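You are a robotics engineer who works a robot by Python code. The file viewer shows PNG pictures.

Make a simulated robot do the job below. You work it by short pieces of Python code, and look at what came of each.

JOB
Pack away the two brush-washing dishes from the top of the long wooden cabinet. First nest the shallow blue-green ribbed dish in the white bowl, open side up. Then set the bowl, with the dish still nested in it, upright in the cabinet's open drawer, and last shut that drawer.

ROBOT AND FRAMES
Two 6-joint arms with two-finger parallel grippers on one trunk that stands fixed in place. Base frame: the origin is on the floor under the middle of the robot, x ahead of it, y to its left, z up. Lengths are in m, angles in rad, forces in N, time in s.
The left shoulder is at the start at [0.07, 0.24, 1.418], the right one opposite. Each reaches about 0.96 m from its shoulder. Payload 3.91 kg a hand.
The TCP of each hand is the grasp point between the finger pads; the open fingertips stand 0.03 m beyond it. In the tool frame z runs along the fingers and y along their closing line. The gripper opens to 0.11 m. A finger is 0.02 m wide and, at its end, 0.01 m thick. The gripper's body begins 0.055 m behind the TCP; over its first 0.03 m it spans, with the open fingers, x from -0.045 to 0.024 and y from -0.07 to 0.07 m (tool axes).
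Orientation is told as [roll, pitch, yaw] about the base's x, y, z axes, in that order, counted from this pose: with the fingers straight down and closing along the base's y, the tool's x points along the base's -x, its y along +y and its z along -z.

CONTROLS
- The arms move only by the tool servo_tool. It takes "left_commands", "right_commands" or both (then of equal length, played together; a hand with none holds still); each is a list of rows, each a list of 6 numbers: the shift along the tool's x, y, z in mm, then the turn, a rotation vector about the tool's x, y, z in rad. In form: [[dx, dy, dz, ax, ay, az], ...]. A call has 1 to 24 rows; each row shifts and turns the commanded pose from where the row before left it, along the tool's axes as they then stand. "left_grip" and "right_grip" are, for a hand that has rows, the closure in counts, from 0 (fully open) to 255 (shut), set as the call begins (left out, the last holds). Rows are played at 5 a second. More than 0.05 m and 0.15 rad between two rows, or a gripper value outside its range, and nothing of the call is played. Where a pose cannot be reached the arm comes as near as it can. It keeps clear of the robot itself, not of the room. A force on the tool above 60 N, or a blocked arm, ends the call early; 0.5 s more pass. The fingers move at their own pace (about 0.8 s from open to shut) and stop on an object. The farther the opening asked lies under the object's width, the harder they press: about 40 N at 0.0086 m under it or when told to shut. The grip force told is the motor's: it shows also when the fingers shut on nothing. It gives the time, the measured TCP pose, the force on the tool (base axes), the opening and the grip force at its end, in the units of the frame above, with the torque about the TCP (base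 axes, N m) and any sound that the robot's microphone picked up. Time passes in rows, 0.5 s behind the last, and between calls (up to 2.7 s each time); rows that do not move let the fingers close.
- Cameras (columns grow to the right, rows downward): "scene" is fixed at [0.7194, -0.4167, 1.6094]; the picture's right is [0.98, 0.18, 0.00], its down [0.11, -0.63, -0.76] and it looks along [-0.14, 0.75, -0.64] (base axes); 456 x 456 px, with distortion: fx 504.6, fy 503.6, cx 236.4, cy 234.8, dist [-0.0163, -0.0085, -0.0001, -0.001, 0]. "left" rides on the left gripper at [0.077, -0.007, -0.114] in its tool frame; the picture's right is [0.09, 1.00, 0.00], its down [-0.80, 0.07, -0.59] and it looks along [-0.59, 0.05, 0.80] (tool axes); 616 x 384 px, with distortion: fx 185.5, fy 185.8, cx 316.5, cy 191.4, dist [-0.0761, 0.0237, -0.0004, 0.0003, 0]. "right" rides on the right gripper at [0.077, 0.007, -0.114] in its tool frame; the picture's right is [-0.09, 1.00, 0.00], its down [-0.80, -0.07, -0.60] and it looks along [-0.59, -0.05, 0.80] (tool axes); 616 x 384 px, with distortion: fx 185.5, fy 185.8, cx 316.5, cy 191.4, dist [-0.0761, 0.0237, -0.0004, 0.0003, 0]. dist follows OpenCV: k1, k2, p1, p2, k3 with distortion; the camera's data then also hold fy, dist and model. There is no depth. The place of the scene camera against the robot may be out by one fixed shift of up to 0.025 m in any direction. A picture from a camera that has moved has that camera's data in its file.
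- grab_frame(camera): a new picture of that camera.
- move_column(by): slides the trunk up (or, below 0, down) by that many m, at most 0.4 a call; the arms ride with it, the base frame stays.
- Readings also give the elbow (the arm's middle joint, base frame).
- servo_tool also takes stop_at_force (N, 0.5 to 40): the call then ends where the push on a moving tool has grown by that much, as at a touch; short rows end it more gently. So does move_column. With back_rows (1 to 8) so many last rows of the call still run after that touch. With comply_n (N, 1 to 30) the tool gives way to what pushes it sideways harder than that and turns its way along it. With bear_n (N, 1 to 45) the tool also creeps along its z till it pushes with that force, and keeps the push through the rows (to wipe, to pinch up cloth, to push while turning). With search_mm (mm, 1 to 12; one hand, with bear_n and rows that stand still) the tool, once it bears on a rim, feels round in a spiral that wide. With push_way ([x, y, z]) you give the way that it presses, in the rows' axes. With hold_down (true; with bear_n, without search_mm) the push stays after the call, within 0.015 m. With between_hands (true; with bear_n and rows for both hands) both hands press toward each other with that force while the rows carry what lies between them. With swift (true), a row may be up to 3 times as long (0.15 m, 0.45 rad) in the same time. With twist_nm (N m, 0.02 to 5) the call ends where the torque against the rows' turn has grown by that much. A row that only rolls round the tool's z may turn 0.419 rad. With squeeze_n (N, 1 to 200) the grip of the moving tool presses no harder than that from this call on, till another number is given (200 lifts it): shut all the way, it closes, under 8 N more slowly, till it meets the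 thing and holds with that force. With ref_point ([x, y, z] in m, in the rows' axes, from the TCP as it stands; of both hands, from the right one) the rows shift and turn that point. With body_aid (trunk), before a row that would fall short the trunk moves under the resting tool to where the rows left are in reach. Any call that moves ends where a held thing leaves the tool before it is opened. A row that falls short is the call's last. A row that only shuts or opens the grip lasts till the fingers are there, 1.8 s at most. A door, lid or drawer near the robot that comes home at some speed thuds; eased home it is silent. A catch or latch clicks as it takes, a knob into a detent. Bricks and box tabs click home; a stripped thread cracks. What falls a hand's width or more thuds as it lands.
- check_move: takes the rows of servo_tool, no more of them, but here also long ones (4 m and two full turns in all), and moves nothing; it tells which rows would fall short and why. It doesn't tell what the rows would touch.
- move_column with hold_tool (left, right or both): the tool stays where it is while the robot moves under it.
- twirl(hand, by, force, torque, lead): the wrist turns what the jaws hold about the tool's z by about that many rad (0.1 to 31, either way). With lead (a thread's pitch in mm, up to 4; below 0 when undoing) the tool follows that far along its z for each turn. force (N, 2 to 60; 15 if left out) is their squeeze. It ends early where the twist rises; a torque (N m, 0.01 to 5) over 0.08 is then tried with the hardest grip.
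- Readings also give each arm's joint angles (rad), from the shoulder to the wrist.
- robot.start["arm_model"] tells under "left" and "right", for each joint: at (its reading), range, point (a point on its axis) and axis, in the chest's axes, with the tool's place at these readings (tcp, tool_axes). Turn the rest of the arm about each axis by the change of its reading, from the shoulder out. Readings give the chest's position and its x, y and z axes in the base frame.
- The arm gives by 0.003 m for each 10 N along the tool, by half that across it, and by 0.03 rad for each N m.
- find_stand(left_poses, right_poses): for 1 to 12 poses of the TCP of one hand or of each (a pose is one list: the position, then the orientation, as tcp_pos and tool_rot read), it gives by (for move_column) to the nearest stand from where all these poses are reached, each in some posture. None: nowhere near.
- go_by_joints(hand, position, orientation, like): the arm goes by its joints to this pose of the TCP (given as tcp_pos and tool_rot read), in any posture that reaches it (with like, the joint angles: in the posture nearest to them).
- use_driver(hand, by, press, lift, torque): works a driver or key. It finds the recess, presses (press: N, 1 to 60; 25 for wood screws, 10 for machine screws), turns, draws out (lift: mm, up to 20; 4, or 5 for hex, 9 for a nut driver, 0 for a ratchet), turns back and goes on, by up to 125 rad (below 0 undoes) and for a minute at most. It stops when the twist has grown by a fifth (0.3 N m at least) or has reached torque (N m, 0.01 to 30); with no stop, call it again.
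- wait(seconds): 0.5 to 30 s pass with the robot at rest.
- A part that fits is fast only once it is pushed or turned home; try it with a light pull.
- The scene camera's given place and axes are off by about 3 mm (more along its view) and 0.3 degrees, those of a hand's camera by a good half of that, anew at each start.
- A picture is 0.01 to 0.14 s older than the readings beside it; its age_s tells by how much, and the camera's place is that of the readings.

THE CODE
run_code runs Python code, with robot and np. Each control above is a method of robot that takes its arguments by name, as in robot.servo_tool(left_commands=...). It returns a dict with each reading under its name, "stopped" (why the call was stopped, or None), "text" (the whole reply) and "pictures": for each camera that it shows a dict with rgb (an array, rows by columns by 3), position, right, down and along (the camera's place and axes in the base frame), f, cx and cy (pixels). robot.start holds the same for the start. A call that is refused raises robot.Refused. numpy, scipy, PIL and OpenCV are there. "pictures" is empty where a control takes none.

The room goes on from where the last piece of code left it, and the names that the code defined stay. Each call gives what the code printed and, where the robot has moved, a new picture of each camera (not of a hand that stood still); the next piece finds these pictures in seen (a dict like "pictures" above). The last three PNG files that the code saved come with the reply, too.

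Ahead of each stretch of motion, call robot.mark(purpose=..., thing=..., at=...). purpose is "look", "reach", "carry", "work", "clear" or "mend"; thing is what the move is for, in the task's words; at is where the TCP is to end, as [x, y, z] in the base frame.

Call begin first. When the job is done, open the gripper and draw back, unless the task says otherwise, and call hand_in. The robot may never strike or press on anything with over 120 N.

Request:
begin()

```text
The code runs in /workdir/runs/start0.
time_s: 0.0
left_tcp_pos: [0.4693, 0.541, 1.1168]
left_tool_rot: [-0.004, 0.002, 0.0]
left_force: [0.0, 0.5, 0.0]
left_wrist_torque: [-0.02, -0.01, -0.04]
left_finger_gap: 0.1097
left_grip_force: 0.0
left_joint angles: [0.15, 1.065, 0.0, 1.817, 1.11, -1.834, 0.222]
left_elbow: [0.119, 0.5992, 1.2225]
right_tcp_pos: [0.7234, -0.2381, 1.1019]
right_tool_rot: [-0.002, 0.003, 0.001]
right_force: [0.0, -0.5, 0.0]
right_wrist_torque: [-0.03, 0.0, 0.0]
right_finger_gap: 0.1099
right_grip_force: 0.0
right_joint angles: [0.834, 0.002, 0.0, 1.183, 0.002, -2.016, 0.0]
right_elbow: [0.3851, -0.2408, 1.1567]
trunk travel left (down, up): [-0.913, 0.027]
chest position: [0.0036, 0.0031, 1.4162]
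chest axes: [[1.0, 0.0, -0.0031], [0.0, 1.0, -0.0014], [0.0031, 0.0014, 1.0]]
at 0 s; pictures: scene, right, left
```

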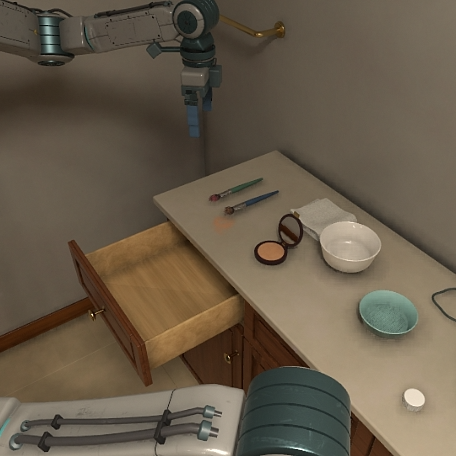

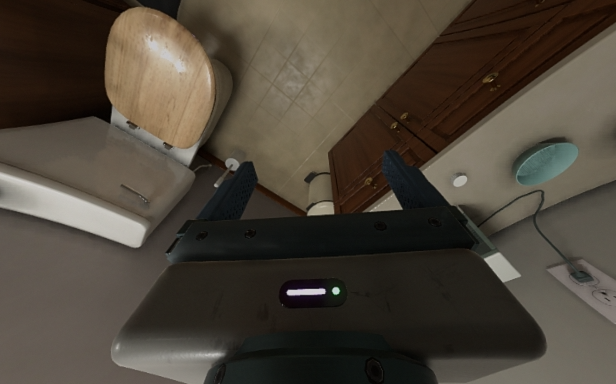

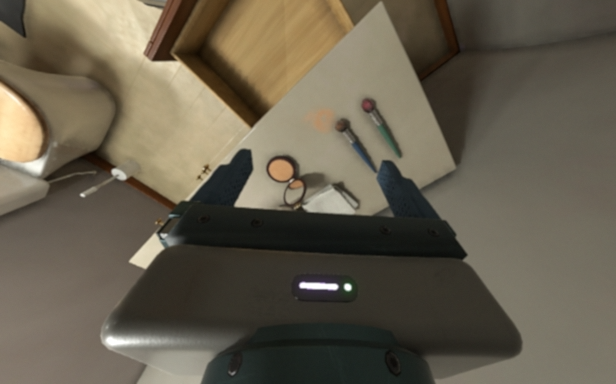

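```python
import cv2, json
from PIL import Image
s=robot.start
print(s.keys())
for k,v in s.items():
    if k not in('pictures','text'): print(k,v)
for n,p in s['pictures'].items():
    print(n,{k:v for k,v in p.items() if k!='rgb'})
P0=s['pictures']
def save(p,name,box=None,sc=3):
    im=Image.fromarray(p['rgb'] if isinstance(p,dict) else p)
    if box: im=im.crop(box)
    im=im.resize((int(im.width*sc),int(im.height*sc)),Image.BICUBIC); im.save(name)
save(P0['scene'],'scene.png',sc=3)
save(P0['left'],'left.png',box=(100,0,500,280),sc=3.5)
save(P0['right'],'right.png',box=(316,0,616,300),sc=4)
```

```text
dict_keys(['stopped', 'text', 'time_s', 'left_tcp_pos', 'left_tool_rot', 'left_force', 'left_wrist_torque', 'left_finger_gap', 'left_grip_force', 'left_joint angles', 'left_elbow', 'right_tcp_pos', 'right_tool_rot', 'right_force', 'right_wrist_torque', 'right_finger_gap', 'right_grip_force', 'right_joint angles', 'right_elbow', 'trunk travel left (down, up)', 'chest position', 'chest axes', 'pictures', 'arm_model'])
stopped None
time_s 0.0
left_tcp_pos [0.4693, 0.541, 1.1168]
left_tool_rot [-0.004, 0.002, 0.0]
left_force [0.0, 0.5, 0.0]
left_wrist_torque [-0.02, -0.01, -0.04]
left_finger_gap 0.1097
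left_grip_force 0.0
left_joint angles [0.15, 1.065, 0.0, 1.817, 1.11, -1.834, 0.222]
left_elbow [0.119, 0.5992, 1.2225]
right_tcp_pos [0.7234, -0.2381, 1.1019]
right_tool_rot [-0.002, 0.003, 0.001]
right_force [0.0, -0.5, 0.0]
right_wrist_torque [-0.03, 0.0, 0.0]
right_finger_gap 0.1099
right_grip_force 0.0
right_joint angles [0.834, 0.002, 0.0, 1.183, 0.002, -2.016, 0.0]
right_elbow [0.3851, -0.2408, 1.1567]
trunk travel left (down, up) [-0.913, 0.027]
chest position [0.0036, 0.0031, 1.4162]
chest axes [[1.0, 0.0, -0.0031], [0.0, 1.0, -0.0014], [0.0031, 0.0014, 1.0]]
arm_model {'left': {'at': [0.15062, 1.06413, 0.0, 1.81602, 1.10951, -1.83434, 0.22148], 'range': [[-1.15192, 2.96706], [-0.40143, 2.56563], [0.0, 0.0], [0.03491, 2.51327], [-2.86234, 2.86234], [-2.00713, 2.00713], [-3.00197, 3.00197]], 'point': [[0.0656, 0.1638, 0.0011], [0.0656, 0.238, 0.0012], [0.0748, 0.3456, -0.0576], [0.1159, 0.5968, -0.1918], [0.2304, 0.5892, -0.1698], [0.4607, 0.5372, -0.105], [0.461, 0.5373, -0.16]], 'axis': [[0.0, -1.0, -0.0014], [0.9882, -0.0002, 0.1532], [0.0, 0.0, 0.0], [0.1339, -0.484, -0.8648], [-0.9406, 0.2127, -0.2647], [-0.2198, -0.9755, -0.0028], [-0.0048, -0.0017, 1.0]], 'slides': [False, False, False, False, False, False, False], 'tcp': [0.4616, 0.5375, -0.295], 'tool_axes': [[-1.0, 0.0001, -0.0048], [0.0001, 1.0, 0.0018], [0.0048, 0.0017, -1.0]]}, 'right': {'at': [0.83514, 0.00122, 0.0, 1.18368, 0.00105, -2.01673, -0.00087], 'range': [[-1.15192, 2.96706], [-0.40143, 2.56563], [0.0, 0.0], [0.03491, 2.51327], [-2.86234, 2.86234], [-2.00713, 2.00713], [-3.00197, 3.00197]], 'point': [[0.0656, -0.1678, 0.0007], [0.0656, -0.242, 0.0006], [0.1571, -0.242, -0.0817], [0.3838, -0.2421, -0.2588], [0.4962, -0.2422, -0.2266], [0.7165, -0.2425, -0.1199], [0.7168, -0.2424, -0.1749]],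 'axis': [[0.0, -1.0, -0.0014], [-0.6688, 0.0011, -0.7434], [0.0, 0.0, 0.0], [-0.0009, -1.0, -0.0006], [0.9, -0.0011, 0.436], [-0.0004, -1.0, -0.0016], [0.0052, 0.0016, -1.0]], 'slides': [False, False, False, False, False, False, False], 'tcp': [0.7175, -0.2422, -0.3099], 'tool_axes': [[-1.0, -0.0004, -0.0052], [-0.0004, 1.0, 0.0016], [0.0052, 0.0016, -1.0]]}}
scene {'position': array([ 0.7194, -0.4167,  1.6094]), 'right': array([0.9842, 0.1769, 0.    ]), 'down': array([ 0.114 , -0.6345, -0.7645]), 'along': array([-0.1352,  0.7524, -0.6447]), 'f': 504.6, 'cx': 236.4, 'cy': 234.8, 'fy': 503.6, 'dist': array([-0.0163, -0.0085, -0.0001, -0.001 ,  0.    ]), 'model': 'radial', 'age_s': 0.113}
right {'position': array([ 0.6477, -0.2329,  1.216 ]), 'right': array([ 0.0872,  0.9962, -0.0014]), 'down': array([ 0.8019, -0.0693,  0.5935]), 'along': array([ 0.5912, -0.0528, -0.8048]), 'f': 185.5, 'cx': 316.5, 'cy': 191.4, 'fy': 185.8, 'dist': array([-0.0761,  0.0237, -0.0004,  0.0003,  0.    ]), 'model': 'radial', 'age_s': 0.104}
left {'position': array([0.3919, 0.5347, 1.2319]), 'right': array([-8.770e-02,  9.961e-01,  1.000e-04]), 'down': array([0.8017, 0.0706, 0.5935]), 'along': array([ 0.5912,  0.0522, -0.8049]), 'f': 185.5, 'cx': 316.5, 'cy': 191.4, 'fy': 185.8, 'dist': array([-0.0761,  0.0237, -0.0004,  0.0003,  0.    ]), 'model': 'radial', 'age_s': 0.102}
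at 0 s; pictures: scene.png, left.png, right.png
```

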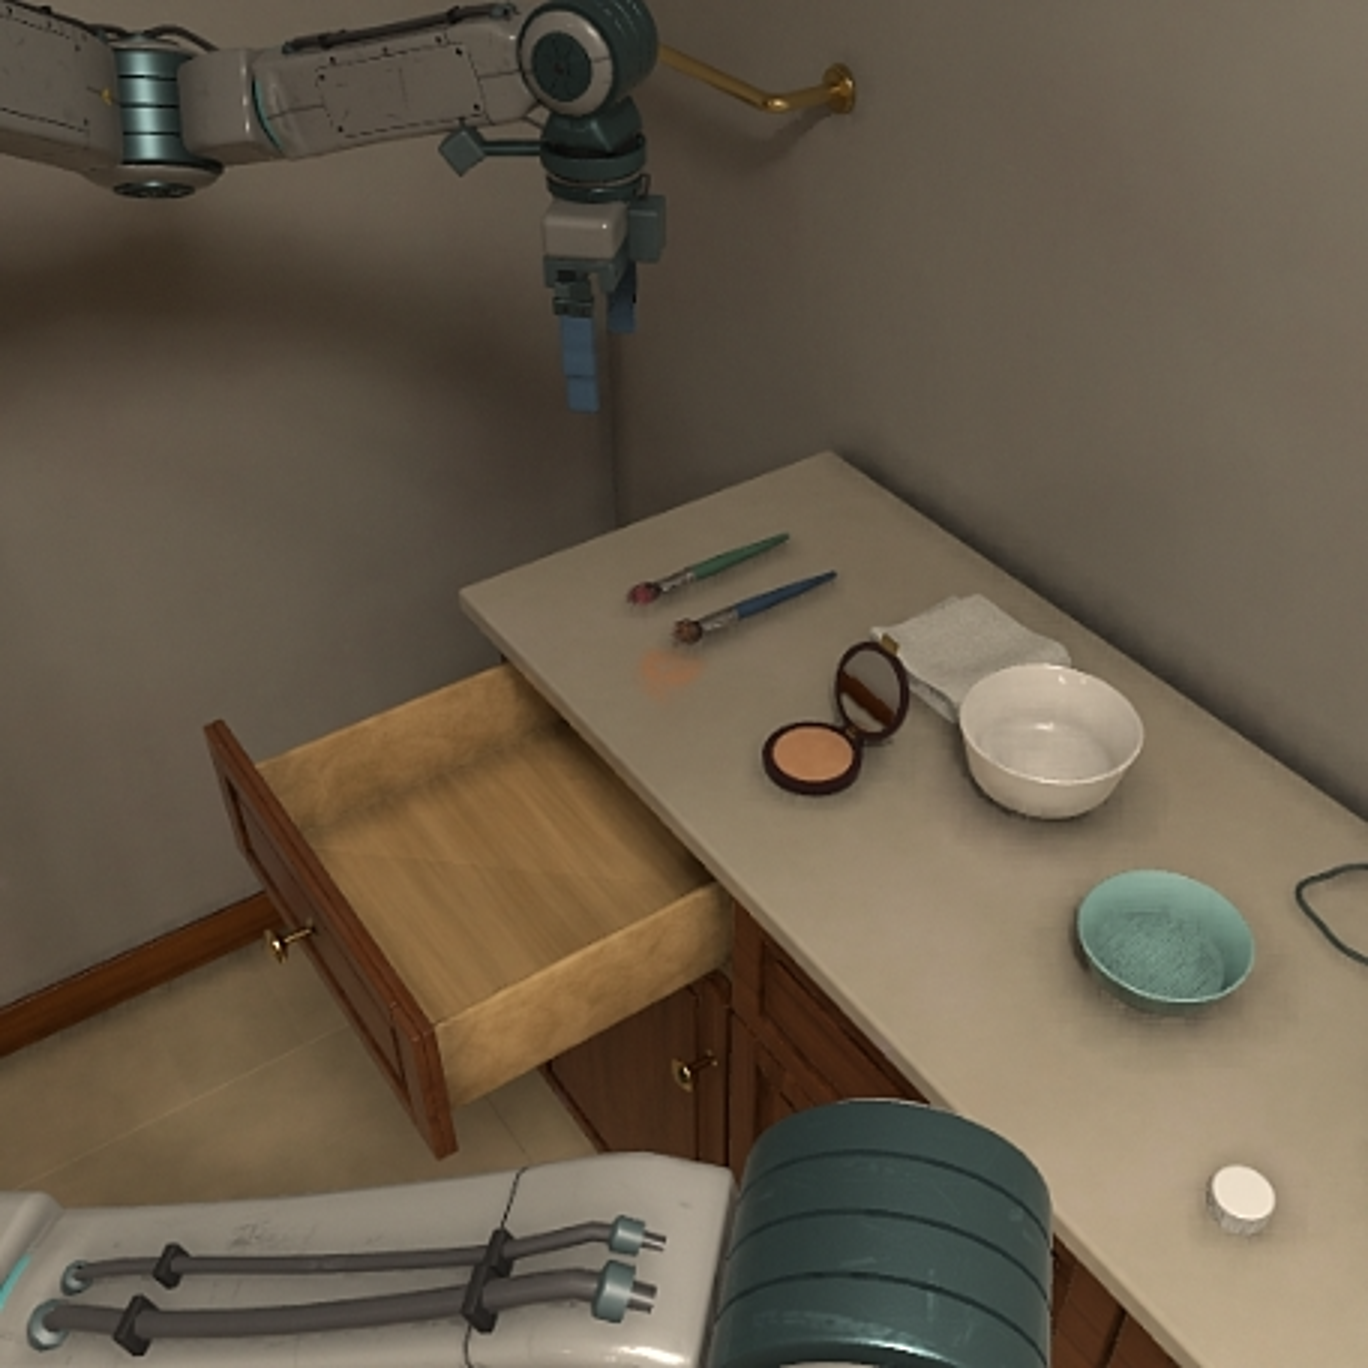

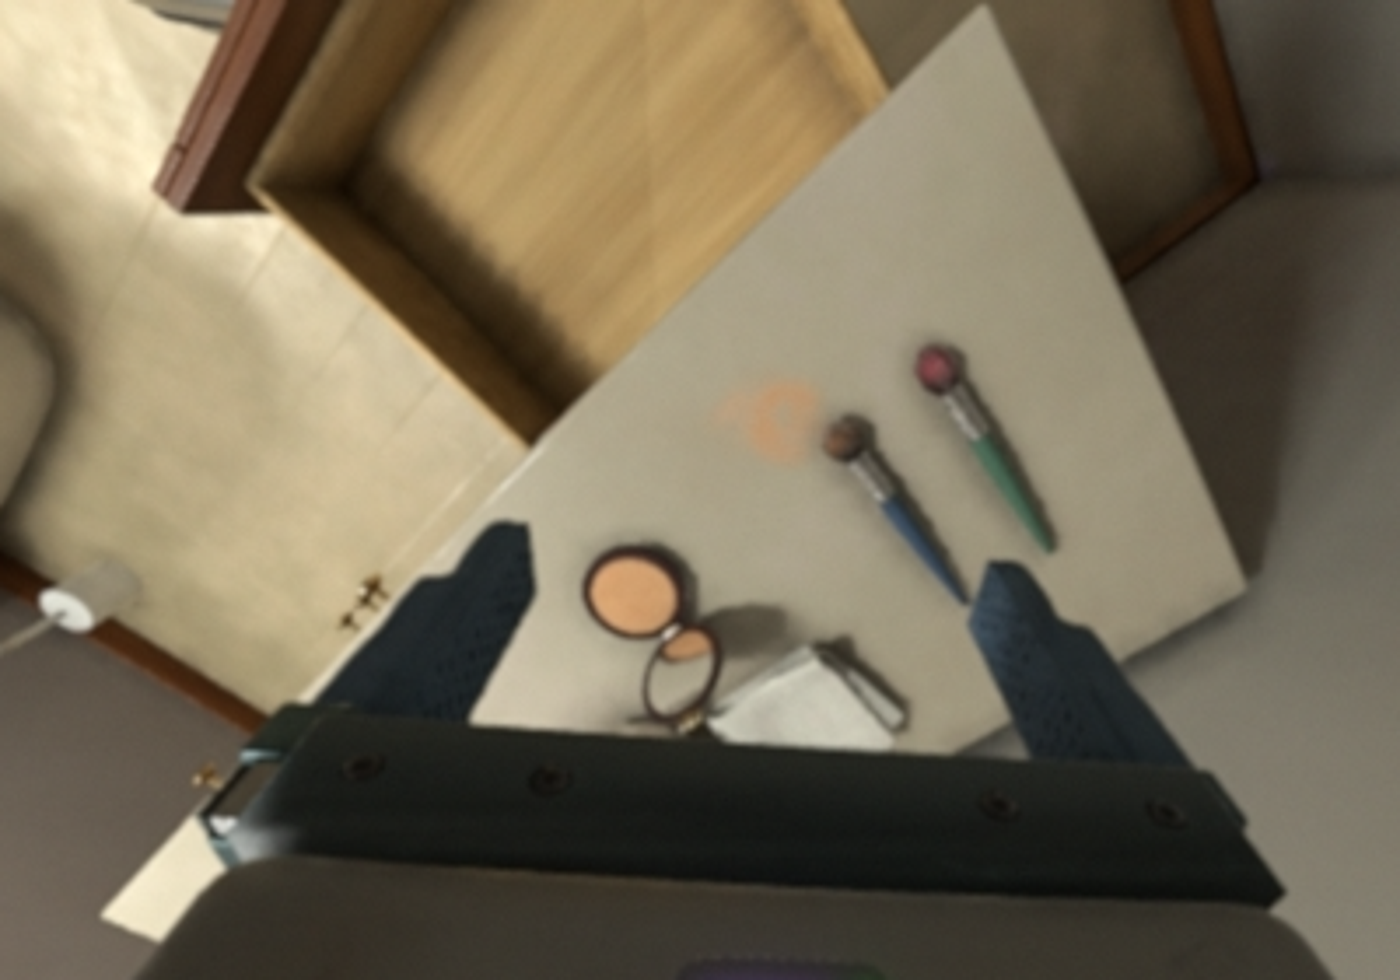

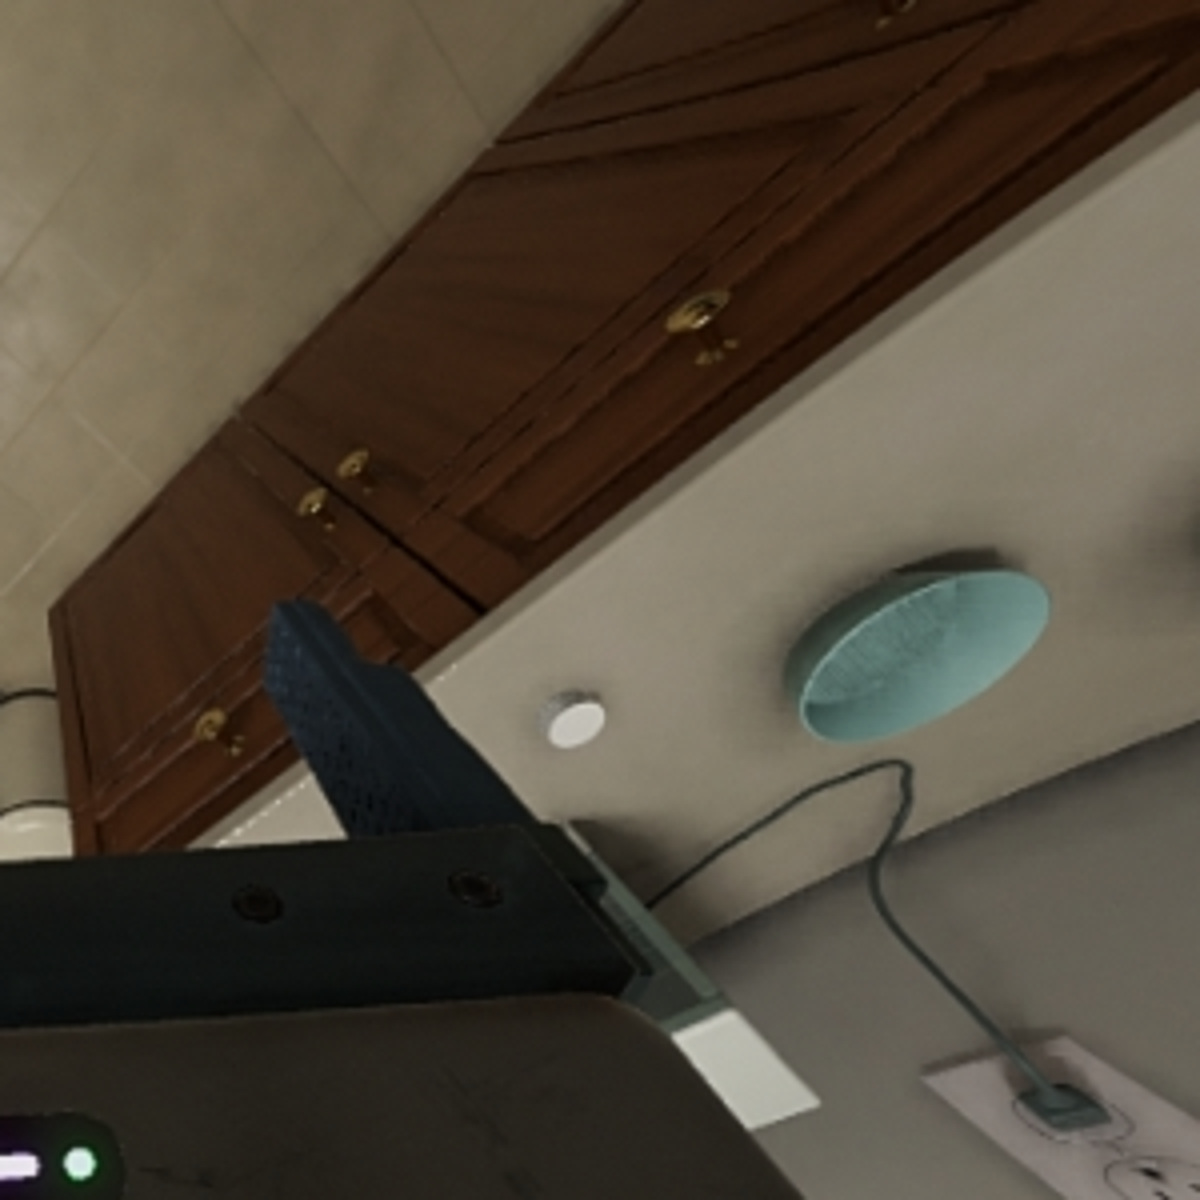

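```python
def Kof(p): return np.array([[p['f'],0,p['cx']],[0,p.get('fy',p['f']),p['cy']],[0,0,1.]])
def Rof(p): return np.array([p['right'],p['down'],p['along']]).T
def ray(p,uv):
    uv=np.array(uv,float).reshape(-1,1,2)
    n=cv2.undistortPointsIter(uv,Kof(p),np.array(p['dist'],float),None,None,(3,100,1e-9)).reshape(-1,2)
    d=np.c_[n,np.ones(len(n))]@Rof(p).T
    d/=np.linalg.norm(d,axis=1,keepdims=True)
    return d if len(d)>1 else d[0]
def proj(p,X,off=0):
    X=np.array(X,float).reshape(-1,3)
    c=(X-(np.array(p['position'])+off))@Rof(p)
    uv,_=cv2.projectPoints(c,np.zeros(3),np.zeros(3),Kof(p),np.array(p['dist'],float))
    return uv.reshape(-1,2)
def onz(p,uv,z,off=0):
    d=ray(p,uv); o=np.array(p['position'])+off
    return o+d*((z-o[2])/d[...,2])[...,None]
def tri(obs):
    A=np.zeros((3,3));b=np.zeros(3)
    for o,d in obs:
        M=np.eye(3)-np.outer(d,d);A+=M;b+=M@o
    X=np.linalg.solve(A,b)
    return X,[np.linalg.norm(np.cross(X-o,d)) for o,d in obs]
def un(u,v,x0=0,y0=0,sc=3): return ((u+.5)/sc-.5+x0,(v+.5)/sc-.5+y0)
S,L,Rr=P0['scene'],P0['left'],P0['right']
pairs={'cf':(un(461,592),L,un(985,4,100,0,3.5)),'cb':(un(829,451),L,un(1247,586,100,0,3.5)),'pow':(un(812,753),L,un(633,595,100,0,3.5)),
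'gt':(un(788,537),L,un(1050,549,100,0,3.5)),'bt':(un(836,574),L,un(966,602,100,0,3.5)),'cap':(un(1242,1190),Rr,un(577,724,316,0,4)),
'pink':(un(643,593),L,un(937,367,100,0,3.5)),'drc':(un(436,1027),L,un(252,185,100,0,3.5)),'stain':(un(670,670),L,un(780,417,100,0,3.5))}
for k,(a,c,b) in pairs.items():
    X,e=tri([(S['position'],ray(S,a)),(c['position'],ray(c,b))]);print(k,X.round(4),np.round(e,4))
print(proj(S,[[0.4693,0.541-0.06,1.1168-0.03],[0.4693,0.541+0.06,1.1168-0.03]])*3+1)
save(S,'a.png',box=(300,200,440,350),sc=9)
save(S,'b.png',box=(150,40,250,150),sc=10)
save(S,'c.png',box=(50,200,270,400),sc=6)
```

```text
cf [0.3012 0.6352 0.808 ] [0.001 0.001]
cb [0.5966 0.9369 0.8044] [0.0055 0.0055]
pow [0.6396 0.4643 0.8156] [0.0029 0.0029]
gt [0.578  0.7631 0.8124] [0.0045 0.0045]
bt [0.6289 0.7155 0.8091] [0.0047 0.0047]
cap [0.9428 0.1298 0.8109] [0.0004 0.0004]
pink [0.4646 0.6494 0.8164] [0.0026 0.0026]
drc [0.4049 0.2141 0.7382] [0.0024 0.0024]
stain [0.5064 0.5593 0.8053] [0.0032 0.0032]
[[583.81078915 418.77223769]
 [622.1125551  340.50468761]]
at 0 s; pictures: a.png, b.png, c.png
```

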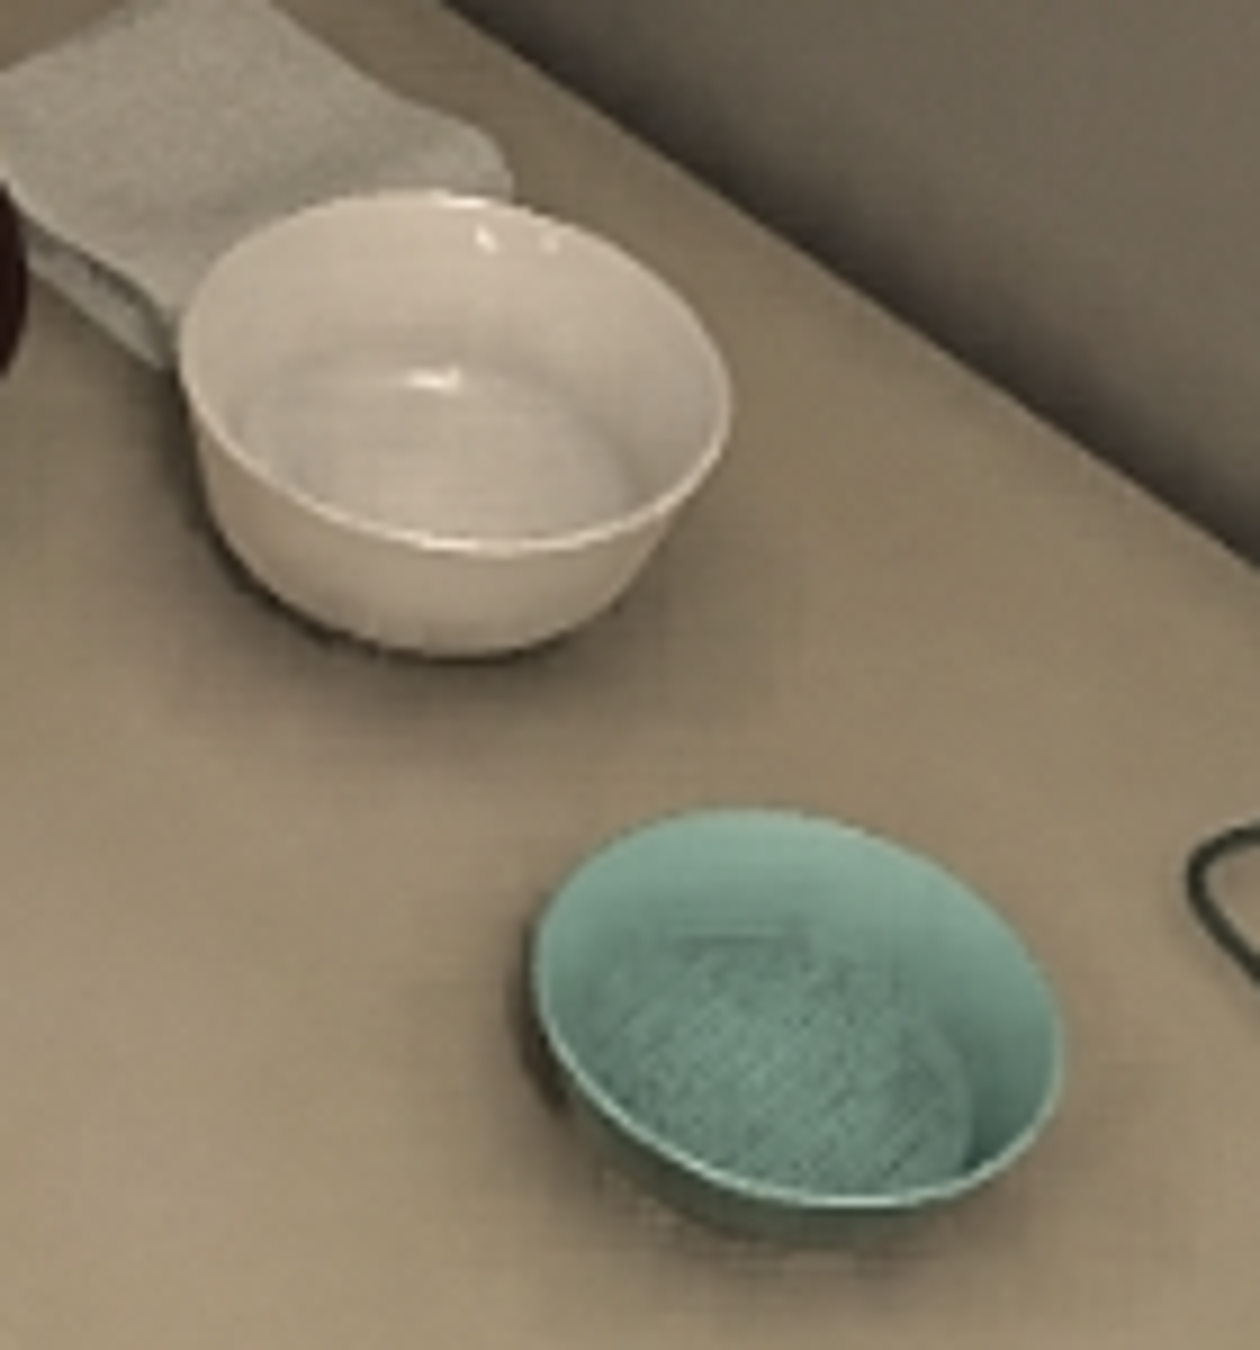

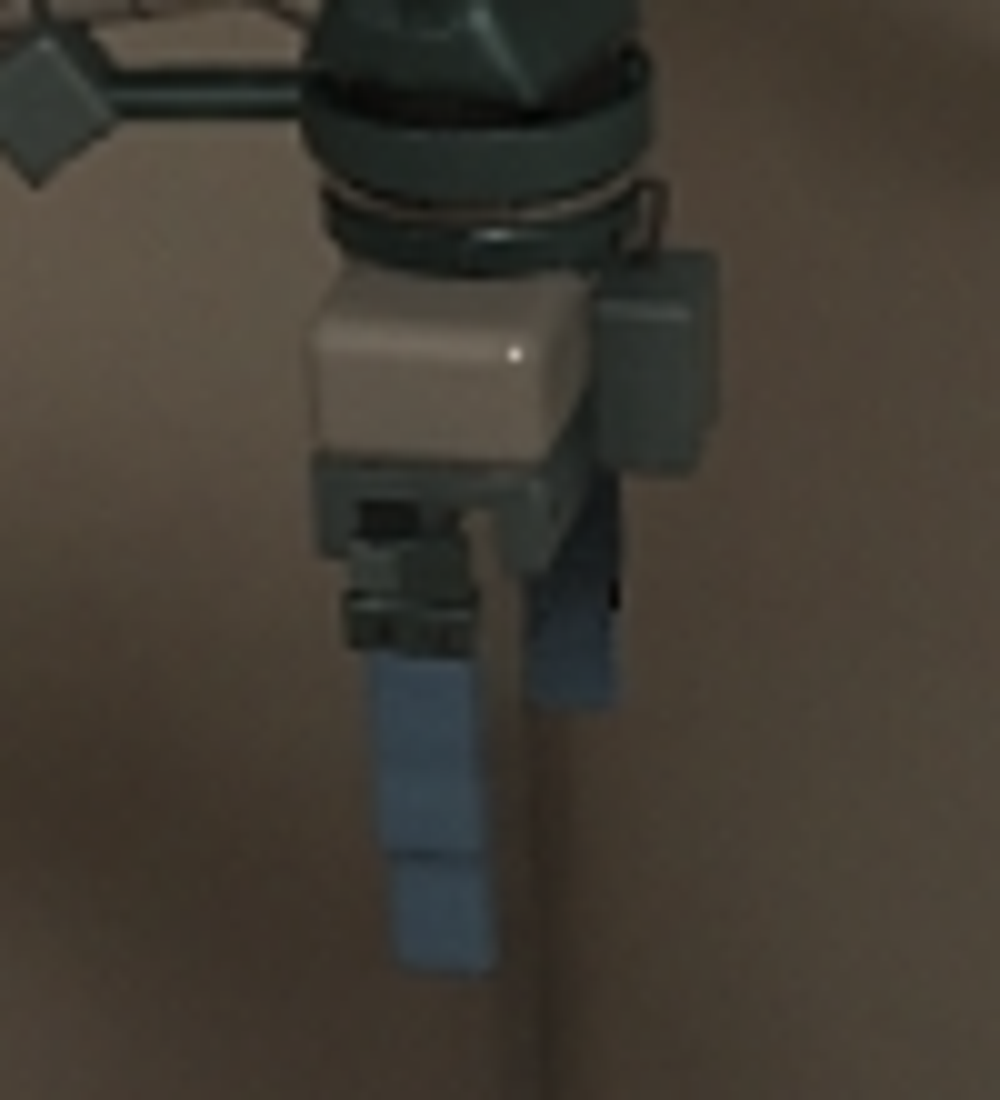

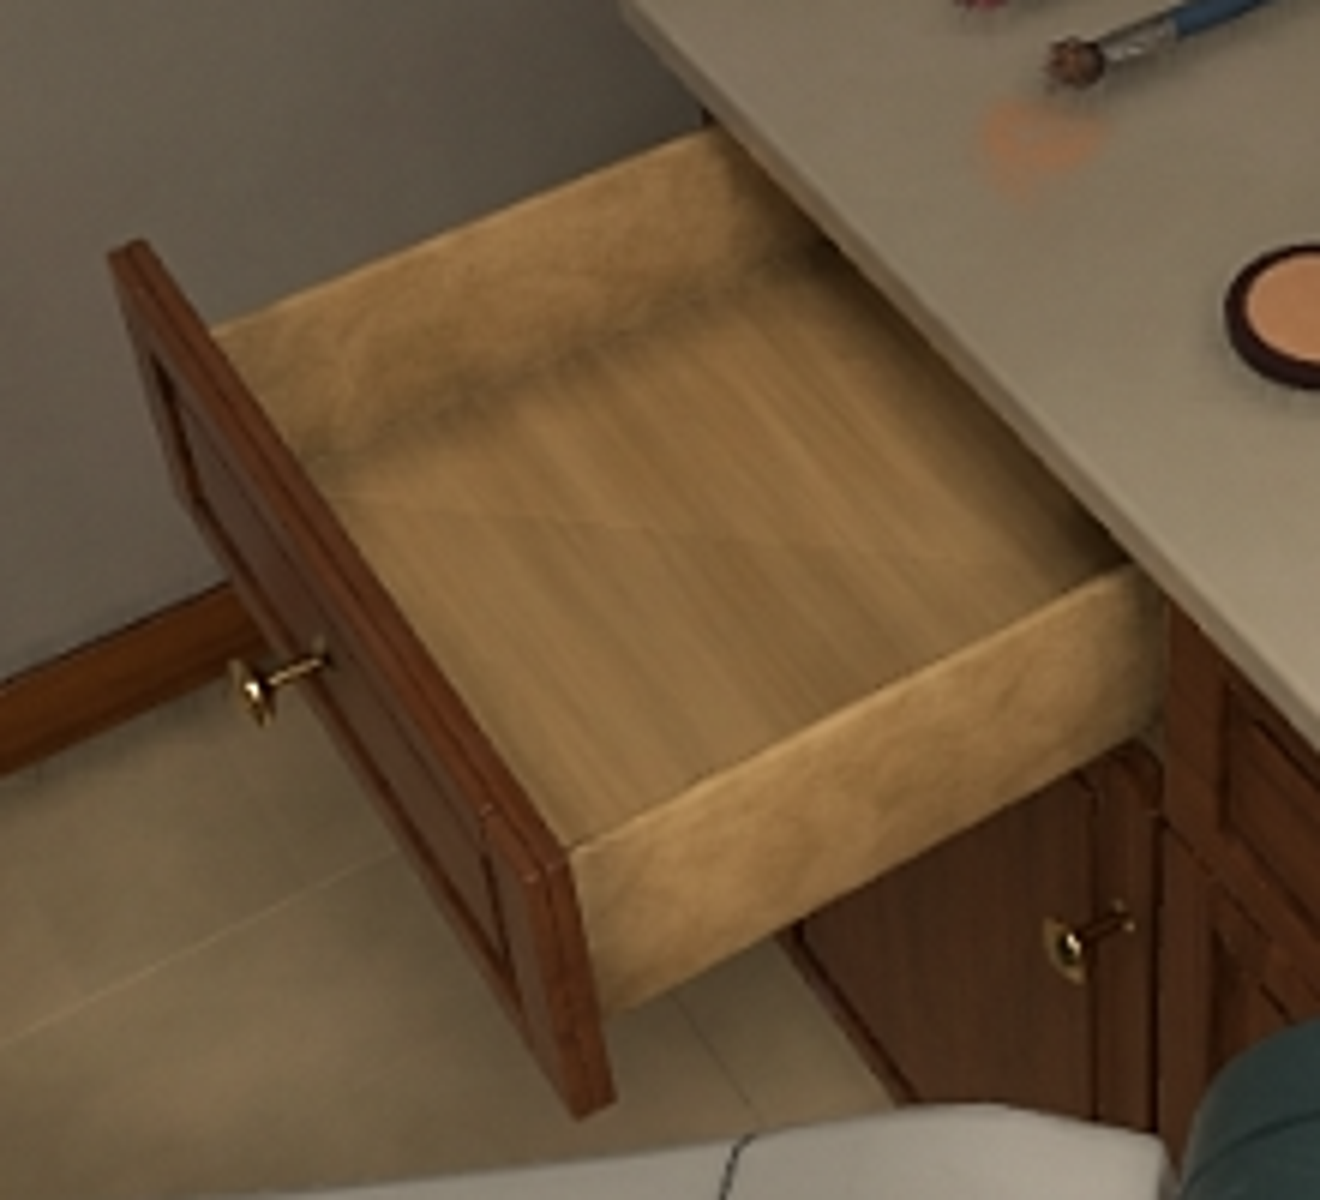

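```python
from scipy.optimize import least_squares
from scipy.spatial.transform import Rotation as Rot
def adj(p,t,r):
    q=dict(p);M=Rot.from_rotvec(r).as_matrix()
    q['position']=np.array(p['position'])+t
    for k in('right','down','along'): q[k]=M@np.array(p[k])
    return q
known=[(un(447,975,150,40,10),[0.4693,0.541-0.064,1.0868]),(un(572,708,150,40,10),[0.4693,0.541+0.055,1.0868])]
names=[k for k in pairs if k not in('drc','stain')]
X0=np.array([tri([(S['position'],ray(S,pairs[k][0])),(pairs[k][1]['position'],ray(pairs[k][1],pairs[k][2]))])[0] for k in names])
def res(x):
    Sa=adj(S,x[:3],x[3:6]);La=adj(L,x[6:9],x[9:12]);Ra=adj(Rr,x[12:15],x[15:18]);X=x[18:].reshape(-1,3)
    r=[x[:3]/0.012,x[3:6]/0.004,x[6:9]/0.0015,x[9:12]/0.003,x[12:15]/0.0015,x[15:18]/0.003]
    for k,Xi in zip(names,X):
        a,c,b=pairs[k]
        r+= [(proj(Sa,Xi)[0]-a)/0.6,(proj(La if c is L else Ra,Xi)[0]-b)/0.6]
    for a,Xi in known: r.append((proj(Sa,Xi)[0]-a)/0.6)
    r.append([(X[0,2]-X[1,2])/0.0005])
    return np.concatenate(r)
f=least_squares(res,np.r_[np.zeros(18),X0.ravel()]);x=f.x
print(x[:18].reshape(-1,3).round(4),f.cost)
for k,Xi in zip(names,x[18:].reshape(-1,3)):print(k,Xi.round(4))
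print(np.sqrt(np.diag(np.linalg.inv(f.jac.T@f.jac)))[[0,1,2,18,19,20]])
Sa=adj(S,x[:3],x[3:6]);La=adj(L,x[6:9],x[9:12]);Ra=adj(Rr,x[12:15],x[15:18])
dishS=[un(u,v,300,200,9) for u,v in [(533,965),(560,895),(640,832),(750,808),(860,828),(960,890),(1040,980),(1063,1055),(1040,1130),(960,1190),(860,1207),(760,1192),(660,1143),(570,1055)]]
dishR=[un(u,v,316,0,4) for u,v in [(799,708),(812,665),(870,610),(940,577),(1000,568),(1040,582),(1051,610),(1030,650),(970,700),(900,733),(840,744),(810,733)]]
bowlS=[un(u,v,300,200,9) for u,v in [(180,350),(205,280),(290,213),(410,188),(530,208),(640,262),(712,335),(733,405),(710,470),(620,535),(500,556),(380,537),(270,480),(200,412)]]
def circres(c,obs):
    r=[]
    for p,uv in obs:
        X=onz(p,uv,c[2]); r.append(np.linalg.norm(X[:,:2]-c[:2],axis=1)-c[3])
    return np.concatenate(r)
f=least_squares(circres,[0.9,0.3,0.84,0.06],args=([(Sa,dishS),(Ra,dishR)],));print('dish',f.x.round(4),np.abs(f.fun).max())
for z in(0.85,0.86,0.87,0.88):
    f=least_squares(lambda c:circres([c[0],c[1],z,c[2]],[(Sa,bowlS)]),[0.8,0.5,0.07]);print(z,f.x.round(4),np.abs(f.fun).max())
```

```text
[[-0.001   0.0049 -0.0076]
 [-0.0031  0.0014  0.0005]
 [ 0.0004  0.0003  0.0004]
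 [ 0.0012 -0.0012 -0.0004]
 [ 0.0001 -0.0001 -0.0001]
 [-0.0003 -0.     -0.0002]] 1.5331637654614672
cf [0.2988 0.6384 0.7972]
cb [0.5969 0.9398 0.7972]
pow [0.64   0.4629 0.8113]
gt [0.5785 0.765  0.8053]
bt [0.6294 0.7162 0.8032]
cap [0.9346 0.1187 0.8221]
pink [0.4646 0.6515 0.8076]
[0.00391579 0.00413422 0.00430537 0.00191793 0.00257645 0.0034253 ]
dish [0.8959 0.2971 0.8378 0.058 ] 0.0034640267531654625
0.85 [0.8181 0.4874 0.0694] 0.0021507587051245725
0.86 [0.8167 0.4754 0.0685] 0.0021221503075217057
0.87 [0.8154 0.4634 0.0675] 0.00209354244919413
0.88 [0.8141 0.4515 0.0666] 0.0020649328018820384
at 0 s; pictures: none, as the robot has not moved
```

```python
cf=x[18:21];cb=x[21:24]
edge=onz(Sa,[un(461,592),un(745,886),un(960,1107),un(1210,1365)],0.7972);print(edge.round(4))
nin=(cb-cf)/np.linalg.norm(cb-cf);print(nin)
al=(edge[-1]-edge[0]);al/=np.linalg.norm(al);print(al)
nin=np.array([-al[1],al[0],0]);al=np.array([al[0],al[1],0])
def cab(X): X=np.array(X);return np.stack([(X-cf)@al,(X-cf)@nin,X[...,2]],-1)
c6=lambda u,v:un(u,v,50,200,6); l35=lambda u,v:un(u,v,100,0,3.5)
for k,a,b in[('side top near',c6(572,852),l35(247,186)),('front top in',c6(568,862),l35(183,211)),('front top out',c6(530,880),l35(154,190))]:
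    X,e=tri([(Sa['position'],ray(Sa,a)),(La['position'],ray(La,b))]);print(k,X.round(4),cab(X).round(4),np.round(e,4))
def onplane(p,uv,n,d):
    r=ray(p,uv);o=p['position'];return o+r*((d-(o-cf)@n)/(r@n))[...,None]
for z in(0.72,0.73,0.74):
    print(z,'S near',cab(onz(Sa,[c6(572,850),c6(1130,562)],z)).round(3).tolist(),'L near',cab(onz(La,[l35(256,186),l35(533,443)],z)).round(3).tolist(),'S far',cab(onz(Sa,[c6(212,328),c6(712,125)],z)).round(3).tolist(),'L far',cab(onz(La,[l35(838,0),l35(888,90)],z)).round(3).tolist())
print('front top',cab(onz(Sa,[c6(108,256),c6(143,238),c6(530,880),c6(568,862)],0.775)).round(3))
save(L,'a.png',box=(130,0,390,150),sc=5)
```

```text
[[0.2993 0.638  0.7972]
 [0.6091 0.3275 0.7972]
 [0.7719 0.1654 0.7972]
 [0.9155 0.0217 0.7972]]
[7.03299274e-01 7.10893895e-01 2.46479740e-05]
[ 0.7070369  -0.70717666  0.        ]
side top near [0.4058 0.211  0.7377] [ 0.3779 -0.2265  0.7377] [0.0017 0.0017]
front top in [0.4186 0.1857 0.7673] [ 0.4049 -0.2354  0.7673] [0.0005 0.0005]
front top out [0.4093 0.1747 0.7696] [ 0.4061 -0.2498  0.7696] [0.0006 0.0006]
0.72 S near [[0.365, -0.22, 0.72], [0.363, 0.026, 0.72]] L near [[0.381, -0.232, 0.72], [0.375, -0.003, 0.72]] S far [[0.024, -0.22, 0.72], [0.024, 0.025, 0.72]] L far [[0.04, -0.054, 0.72], [0.04, -0.003, 0.72]]
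0.73 S near [[0.372, -0.223, 0.73], [0.371, 0.021, 0.73]] L near [[0.377, -0.228, 0.73], [0.371, -0.003, 0.73]] S far [[0.036, -0.223, 0.73], [0.036, 0.02, 0.73]] L far [[0.042, -0.053, 0.73], [0.042, -0.003, 0.73]]
0.74 S near [[0.38, -0.225, 0.74], [0.379, 0.015, 0.74]] L near [[0.372, -0.223, 0.74], [0.366, -0.003, 0.74]] S far [[0.047, -0.225, 0.74], [0.047, 0.014, 0.74]] L far [[0.044, -0.052, 0.74], [0.044, -0.003, 0.74]]
front top [[ 0.021 -0.253  0.775]
 [ 0.018 -0.237  0.775]
 [ 0.41  -0.252  0.775]
 [ 0.41  -0.238  0.775]]
at 0 s; pictures: a.png
```

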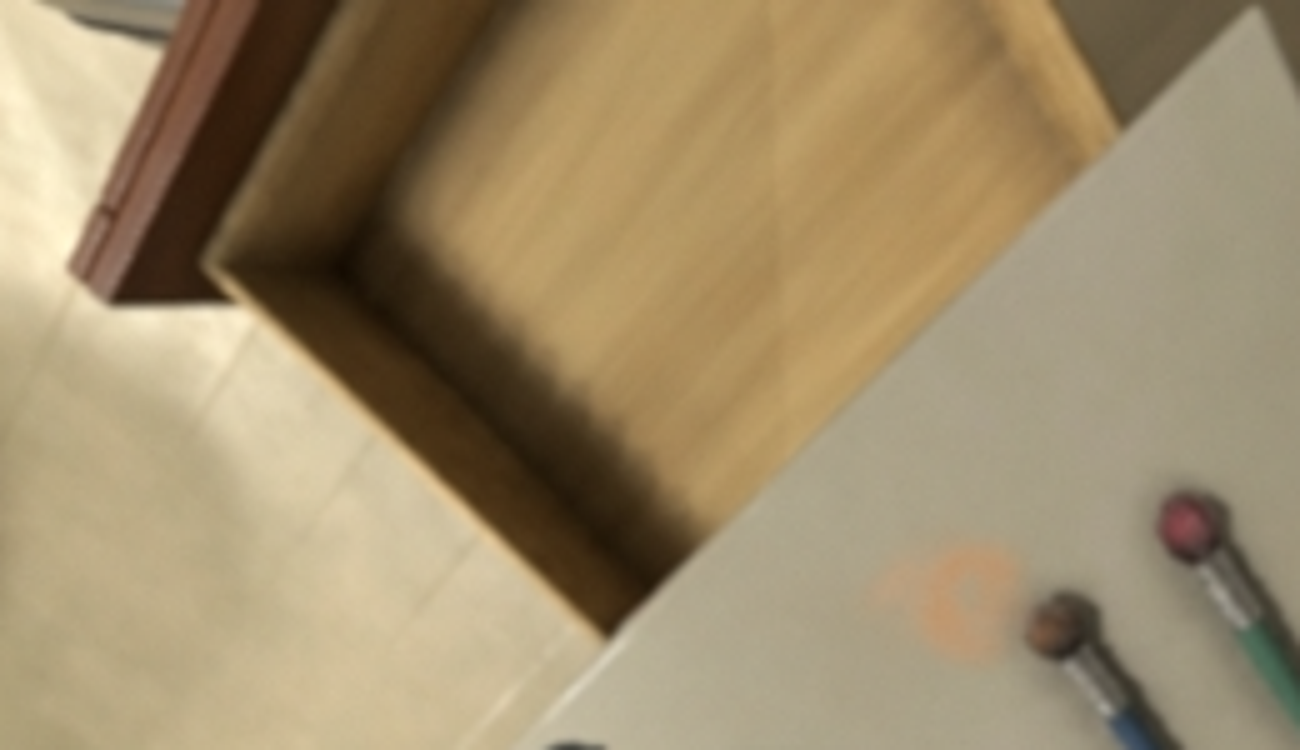

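```python
al=np.array([1,-1,0])/2**.5;nin=np.array([1,1,0])/2**.5
l5=lambda u,v:un(u,v,130,0,5)
print('floor',cab(onplane(La,[l5(345,268),l5(500,430),l5(655,580)],al,0.368)).round(3))
print('side bottom',cab(onplane(Sa,[c6(612,1020),c6(1130,738)],al,0.375)).round(3))
print('front bottom',cab(onplane(Sa,[c6(580,1120),c6(616,1100)],al,0.406)).round(3))
print('knob',cab(onplane(Sa,[c6(248,693),c6(325,657)],al,0.21)).round(3))
print('closed front',cab(onplane(Sa,[c6(1168,610),c6(1165,815)],al,0.409)).round(3))
R0=np.diag([-1.,1,-1])
def Rt(rpy): return Rot.from_euler('xyz',rpy).as_matrix()@R0
def rpy(R): return Rot.from_matrix(R@R0.T).as_euler('xyz')
AM=s['arm_model']
def fk(hand,q,chest):
    m=AM[hand];T=np.eye(4);pts=[]
    for i in range(7):
        p=np.array(m['point'][i]);a=np.array(m['axis'][i]);pts.append(T[:3,:3]@p+T[:3,3]+chest)
        if np.linalg.norm(a)<.5: continue
        M=Rot.from_rotvec(a/np.linalg.norm(a)*(q[i]-m['at'][i])).as_matrix();A=np.eye(4);A[:3,:3]=M;A[:3,3]=p-M@p;T=T@A
    return T[:3,:3]@np.array(m['tcp'])+T[:3,3]+chest,T[:3,:3]@np.array(m['tool_axes']).T,np.array(pts)
idx=[0,1,3,4,5,6]
def ik(hand,p,R,q0,chest):
    rg=np.array(AM[hand]['range'])[idx]
    def full(v): q=np.zeros(7);q[idx]=v;return q
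    def r(v):
        a,b,_=fk(hand,full(v),chest);return np.r_[a-p,0.2*Rot.from_matrix(b@R.T).as_rotvec()]
    f=least_squares(r,np.clip(np.array(q0)[idx],rg[:,0]+1e-4,rg[:,1]-1e-4),bounds=(rg[:,0],rg[:,1]))
    return full(f.x),np.linalg.norm(f.fun)
def rimR(phi,tilt,sgn):
    # phi: direction from vessel centre to the gripped rim point; fingers lean inward by tilt; tool y = sgn*outward
    o=np.array([np.cos(phi),np.sin(phi),0]);up=np.array([0,0,1.])
    z=-up*np.cos(tilt)-o*np.sin(tilt);y=sgn*(o*np.cos(tilt)-up*np.sin(tilt))
    return np.array([np.cross(y,z),y,z]).T
dish=np.array([0.896,0.297,0.838]);bowl=np.array([0.817,0.475,0.86])
q0=s['left_joint angles'];ch=np.array(s['chest position'])
print(fk('left',q0,ch)[0])
dc=cf+al*0.21-nin*0.11;print(dc)
for dz in(0,-0.1,-0.2,-0.3):
  for sgn in(1,-1):
    for nm,c,rr,phi in(('dish',dish,.058,180),('dishinbowl',bowl,.058,180),('bowl',bowl,.068,200),('drawer',np.r_[dc[:2],0.70],.068,200)):
        R=rimR(np.radians(phi),np.radians(20),sgn);p=c+rr*np.array([np.cos(np.radians(phi)),np.sin(np.radians(phi)),0])-R[:,2]*0.018
        q,e=ik('left',p,R,np.array(q0)+[0,0,0,0,0,0,sgn*1.5],ch+[0,0,dz]);print(dz,sgn,nm,q.round(2),round(e,4),fk('left',q,ch+[0,0,dz])[2][3].round(2))
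```

```text
floor [[ 0.368 -0.222  0.638]
 [ 0.368 -0.119  0.643]
 [ 0.368 -0.005  0.634]]
side bottom [[ 0.375 -0.221  0.628]
 [ 0.375  0.018  0.629]]
front bottom [[ 0.406 -0.25   0.627]
 [ 0.406 -0.236  0.627]]
knob [[ 0.21  -0.284  0.701]
 [ 0.21  -0.252  0.701]]
closed front [[0.409 0.012 0.742]
 [0.409 0.012 0.619]]
[0.46501816 0.54052613 1.12136811]
[0.36948728 0.41215428 0.79718015]
0 1 dish [ 1.    0.07  0.    0.1   0.08 -0.71  1.47] 0.0233 [0.43 0.27 1.22]
0 1 dishinbowl [ 0.78  0.32  0.    0.53  0.35 -1.01  1.24] 0.0 [0.36 0.37 1.16]
0 1 bowl [ 0.71  0.27  0.    0.68  0.15 -1.07  1.73] 0.0 [0.34 0.35 1.13]
0 1 drawer [-0.46  0.3   0.    1.61  0.13 -0.84  2.02] 0.0 [-0.08  0.36  1.06]
0 -1 dish [ 1.    0.07  0.    0.1   0.08 -0.71 -1.67] 0.0234 [0.43 0.27 1.22]
0 -1 dishinbowl [ 0.78  0.32  0.    0.53  0.35 -1.01 -1.9 ] 0.0 [0.36 0.37 1.16]
0 -1 bowl [ 0.71  0.27  0.    0.68  0.15 -1.07 -1.41] 0.0 [0.34 0.35 1.13]
0 -1 drawer [-0.46  0.3   0.    1.61  0.13 -0.84 -1.12] 0.0 [-0.08  0.36  1.06]
-0.1 1 dish [ 0.94  0.08  0.    0.51  0.07 -1.11  1.5 ] 0.0 [0.41 0.27 1.09]
-0.1 1 dishinbowl [ 0.72  0.37  0.    0.9   0.35 -1.31  1.34] 0.0 [0.34 0.39 1.04]
-0.1 1 bowl [ 0.68  0.3   0.    1.    0.17 -1.36  1.76] 0.0 [0.33 0.36 1.03]
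-0.1 1 drawer [-0.55  0.42  0.    1.94  0.18 -1.06  2.14] 0.0 [-0.11  0.41  0.99]
-0.1 -1 dish [ 0.94  0.08  0.    0.51  0.07 -1.11 -1.64] 0.0 [0.41 0.27 1.09]
-0.1 -1 dishinbowl [ 0.72  0.37  0.    0.9   0.35 -1.31 -1.8 ] 0.0 [0.34 0.39 1.04]
-0.1 -1 bowl [ 0.68  0.3   0.    1.    0.17 -1.36 -1.38] 0.0 [0.33 0.36 1.03]
-0.1 -1 drawer [-0.55  0.42  0.    1.94  0.18 -1.06 -1.01] 0.0 [-0.11  0.41  0.99]
-0.2 1 dish [ 0.93  0.08  0.    0.81  0.07 -1.4   1.51] 0.0 [0.41 0.28 0.99]
-0.2 1 dishinbowl [ 0.77  0.4   0.    1.08  0.37 -1.54  1.39] 0.0 [0.35 0.4  0.96]
-0.2 1 bowl [ 0.74  0.33  0.    1.17  0.19 -1.59  1.77] 0.0 [0.35 0.38 0.95]
-0.2 1 drawer [-0.6   0.62  0.    2.21  0.27 -1.26  2.32] 0.0 [-0.1   0.48  0.93]
-0.2 -1 dish [ 0.93  0.08  0.    0.81  0.07 -1.4  -1.63] 0.0 [0.41 0.28 0.99]
-0.2 -1 dishinbowl [ 0.77  0.4   0.    1.08  0.37 -1.54 -1.76] 0.0 [0.35 0.4  0.96]
-0.2 -1 bowl [ 0.74  0.33  0.    1.17  0.19 -1.59 -1.37] 0.0 [0.35 0.38 0.95]
-0.2 -1 drawer [-0.6   0.62  0.    2.21  0.27 -1.26 -0.82] 0.0 [-0.1   0.48  0.93]
-0.3 1 dish [ 1.01  0.09  0.    0.94  0.07 -1.6   1.52] 0.0 [0.43 0.28 0.92]
-0.3 1 dishinbowl [ 0.88  0.42  0.    1.17  0.37 -1.74  1.41] 0.0 [0.37 0.41 0.9 ]
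-0.3 1 bowl [ 0.86  0.35  0.    1.25  0.19 -1.79  1.76] 0.0 [0.37 0.38 0.88]
-0.3 1 drawer [-0.63  0.99  0.    2.44  0.44 -1.36  2.65] 0.0 [-0.05  0.58  0.92]
-0.3 -1 dish [ 1.01  0.09  0.    0.94  0.07 -1.6  -1.62] 0.0 [0.43 0.28 0.92]
-0.3 -1 dishinbowl [ 0.88  0.42  0.    1.17  0.37 -1.74 -1.73] 0.0 [0.37 0.41 0.9 ]
-0.3 -1 bowl [ 0.86  0.35  0.    1.25  0.19 -1.79 -1.38] 0.0 [0.37 0.38 0.88]
-0.3 -1 drawer [-0.63  0.99  0.    2.44  0.44 -1.36 -0.49] 0.0 [-0.05  0.58  0.92]
at 0 s; pictures: none, as the robot has not moved
```

```python
from scipy.spatial.transform import Slerp
pL=np.array(s['left_tcp_pos']);RL=Rt(s['left_tool_rot'])
camT=RL.T@(L['position']-pL);camR=RL.T@Rof(L);print(camT)
def camat(p,R):
    q=dict(L);q['position']=p+R@camT;M=R@camR;q['right'],q['down'],q['along']=M.T;return q
def circ(c,r,n=48):
    t=np.linspace(0,2*np.pi,n);return np.array(c)+r*np.c_[np.cos(t),np.sin(t),0*t]
Rg=rimR(np.radians(180),np.radians(20),-1)
sl=Slerp([0,1],Rot.from_matrix([RL,Rg]))
ims=[]
for p,fr in(([0.70,0.40,1.01],0.65),([0.73,0.40,0.99],0.6),([0.72,0.42,0.99],0.8),([0.75,0.40,0.97],0.65)):
    c=camat(np.array(p),sl(fr).as_matrix());im=L['rgb'].copy()
    for cc,r,col in((dish,.058,(0,255,0)),(bowl,.068,(255,0,0)),(bowl-[0,0,.06],.05,(255,0,0))):
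        cv2.polylines(im,[proj(c,circ(cc,r)).astype(np.int32)],True,col,1)
    ims.append(im)
Image.fromarray(np.vstack([np.hstack(ims[:2]),np.hstack(ims[2:])])).save('a.png')
# compact lid top
print(tri([(Sa['position'],ray(Sa,un(889,645))),(La['position'],ray(La,l35(688,724)))]))
print(robot.find_stand(left_poses=[list(dish+[-.064,0,.017])+list(rpy(Rg))]))
```

```text
[ 0.07763005 -0.00675973 -0.11491885]
(array([0.69153694, 0.51107005, 0.88988341]), [np.float64(0.002456201367577307), np.float64(0.0024562013675772437)])
{'stopped': None, 'text': 'by: -0.3', 'by': -0.3, 'pictures': {}}
at 0 s; pictures: scene, a.png
```

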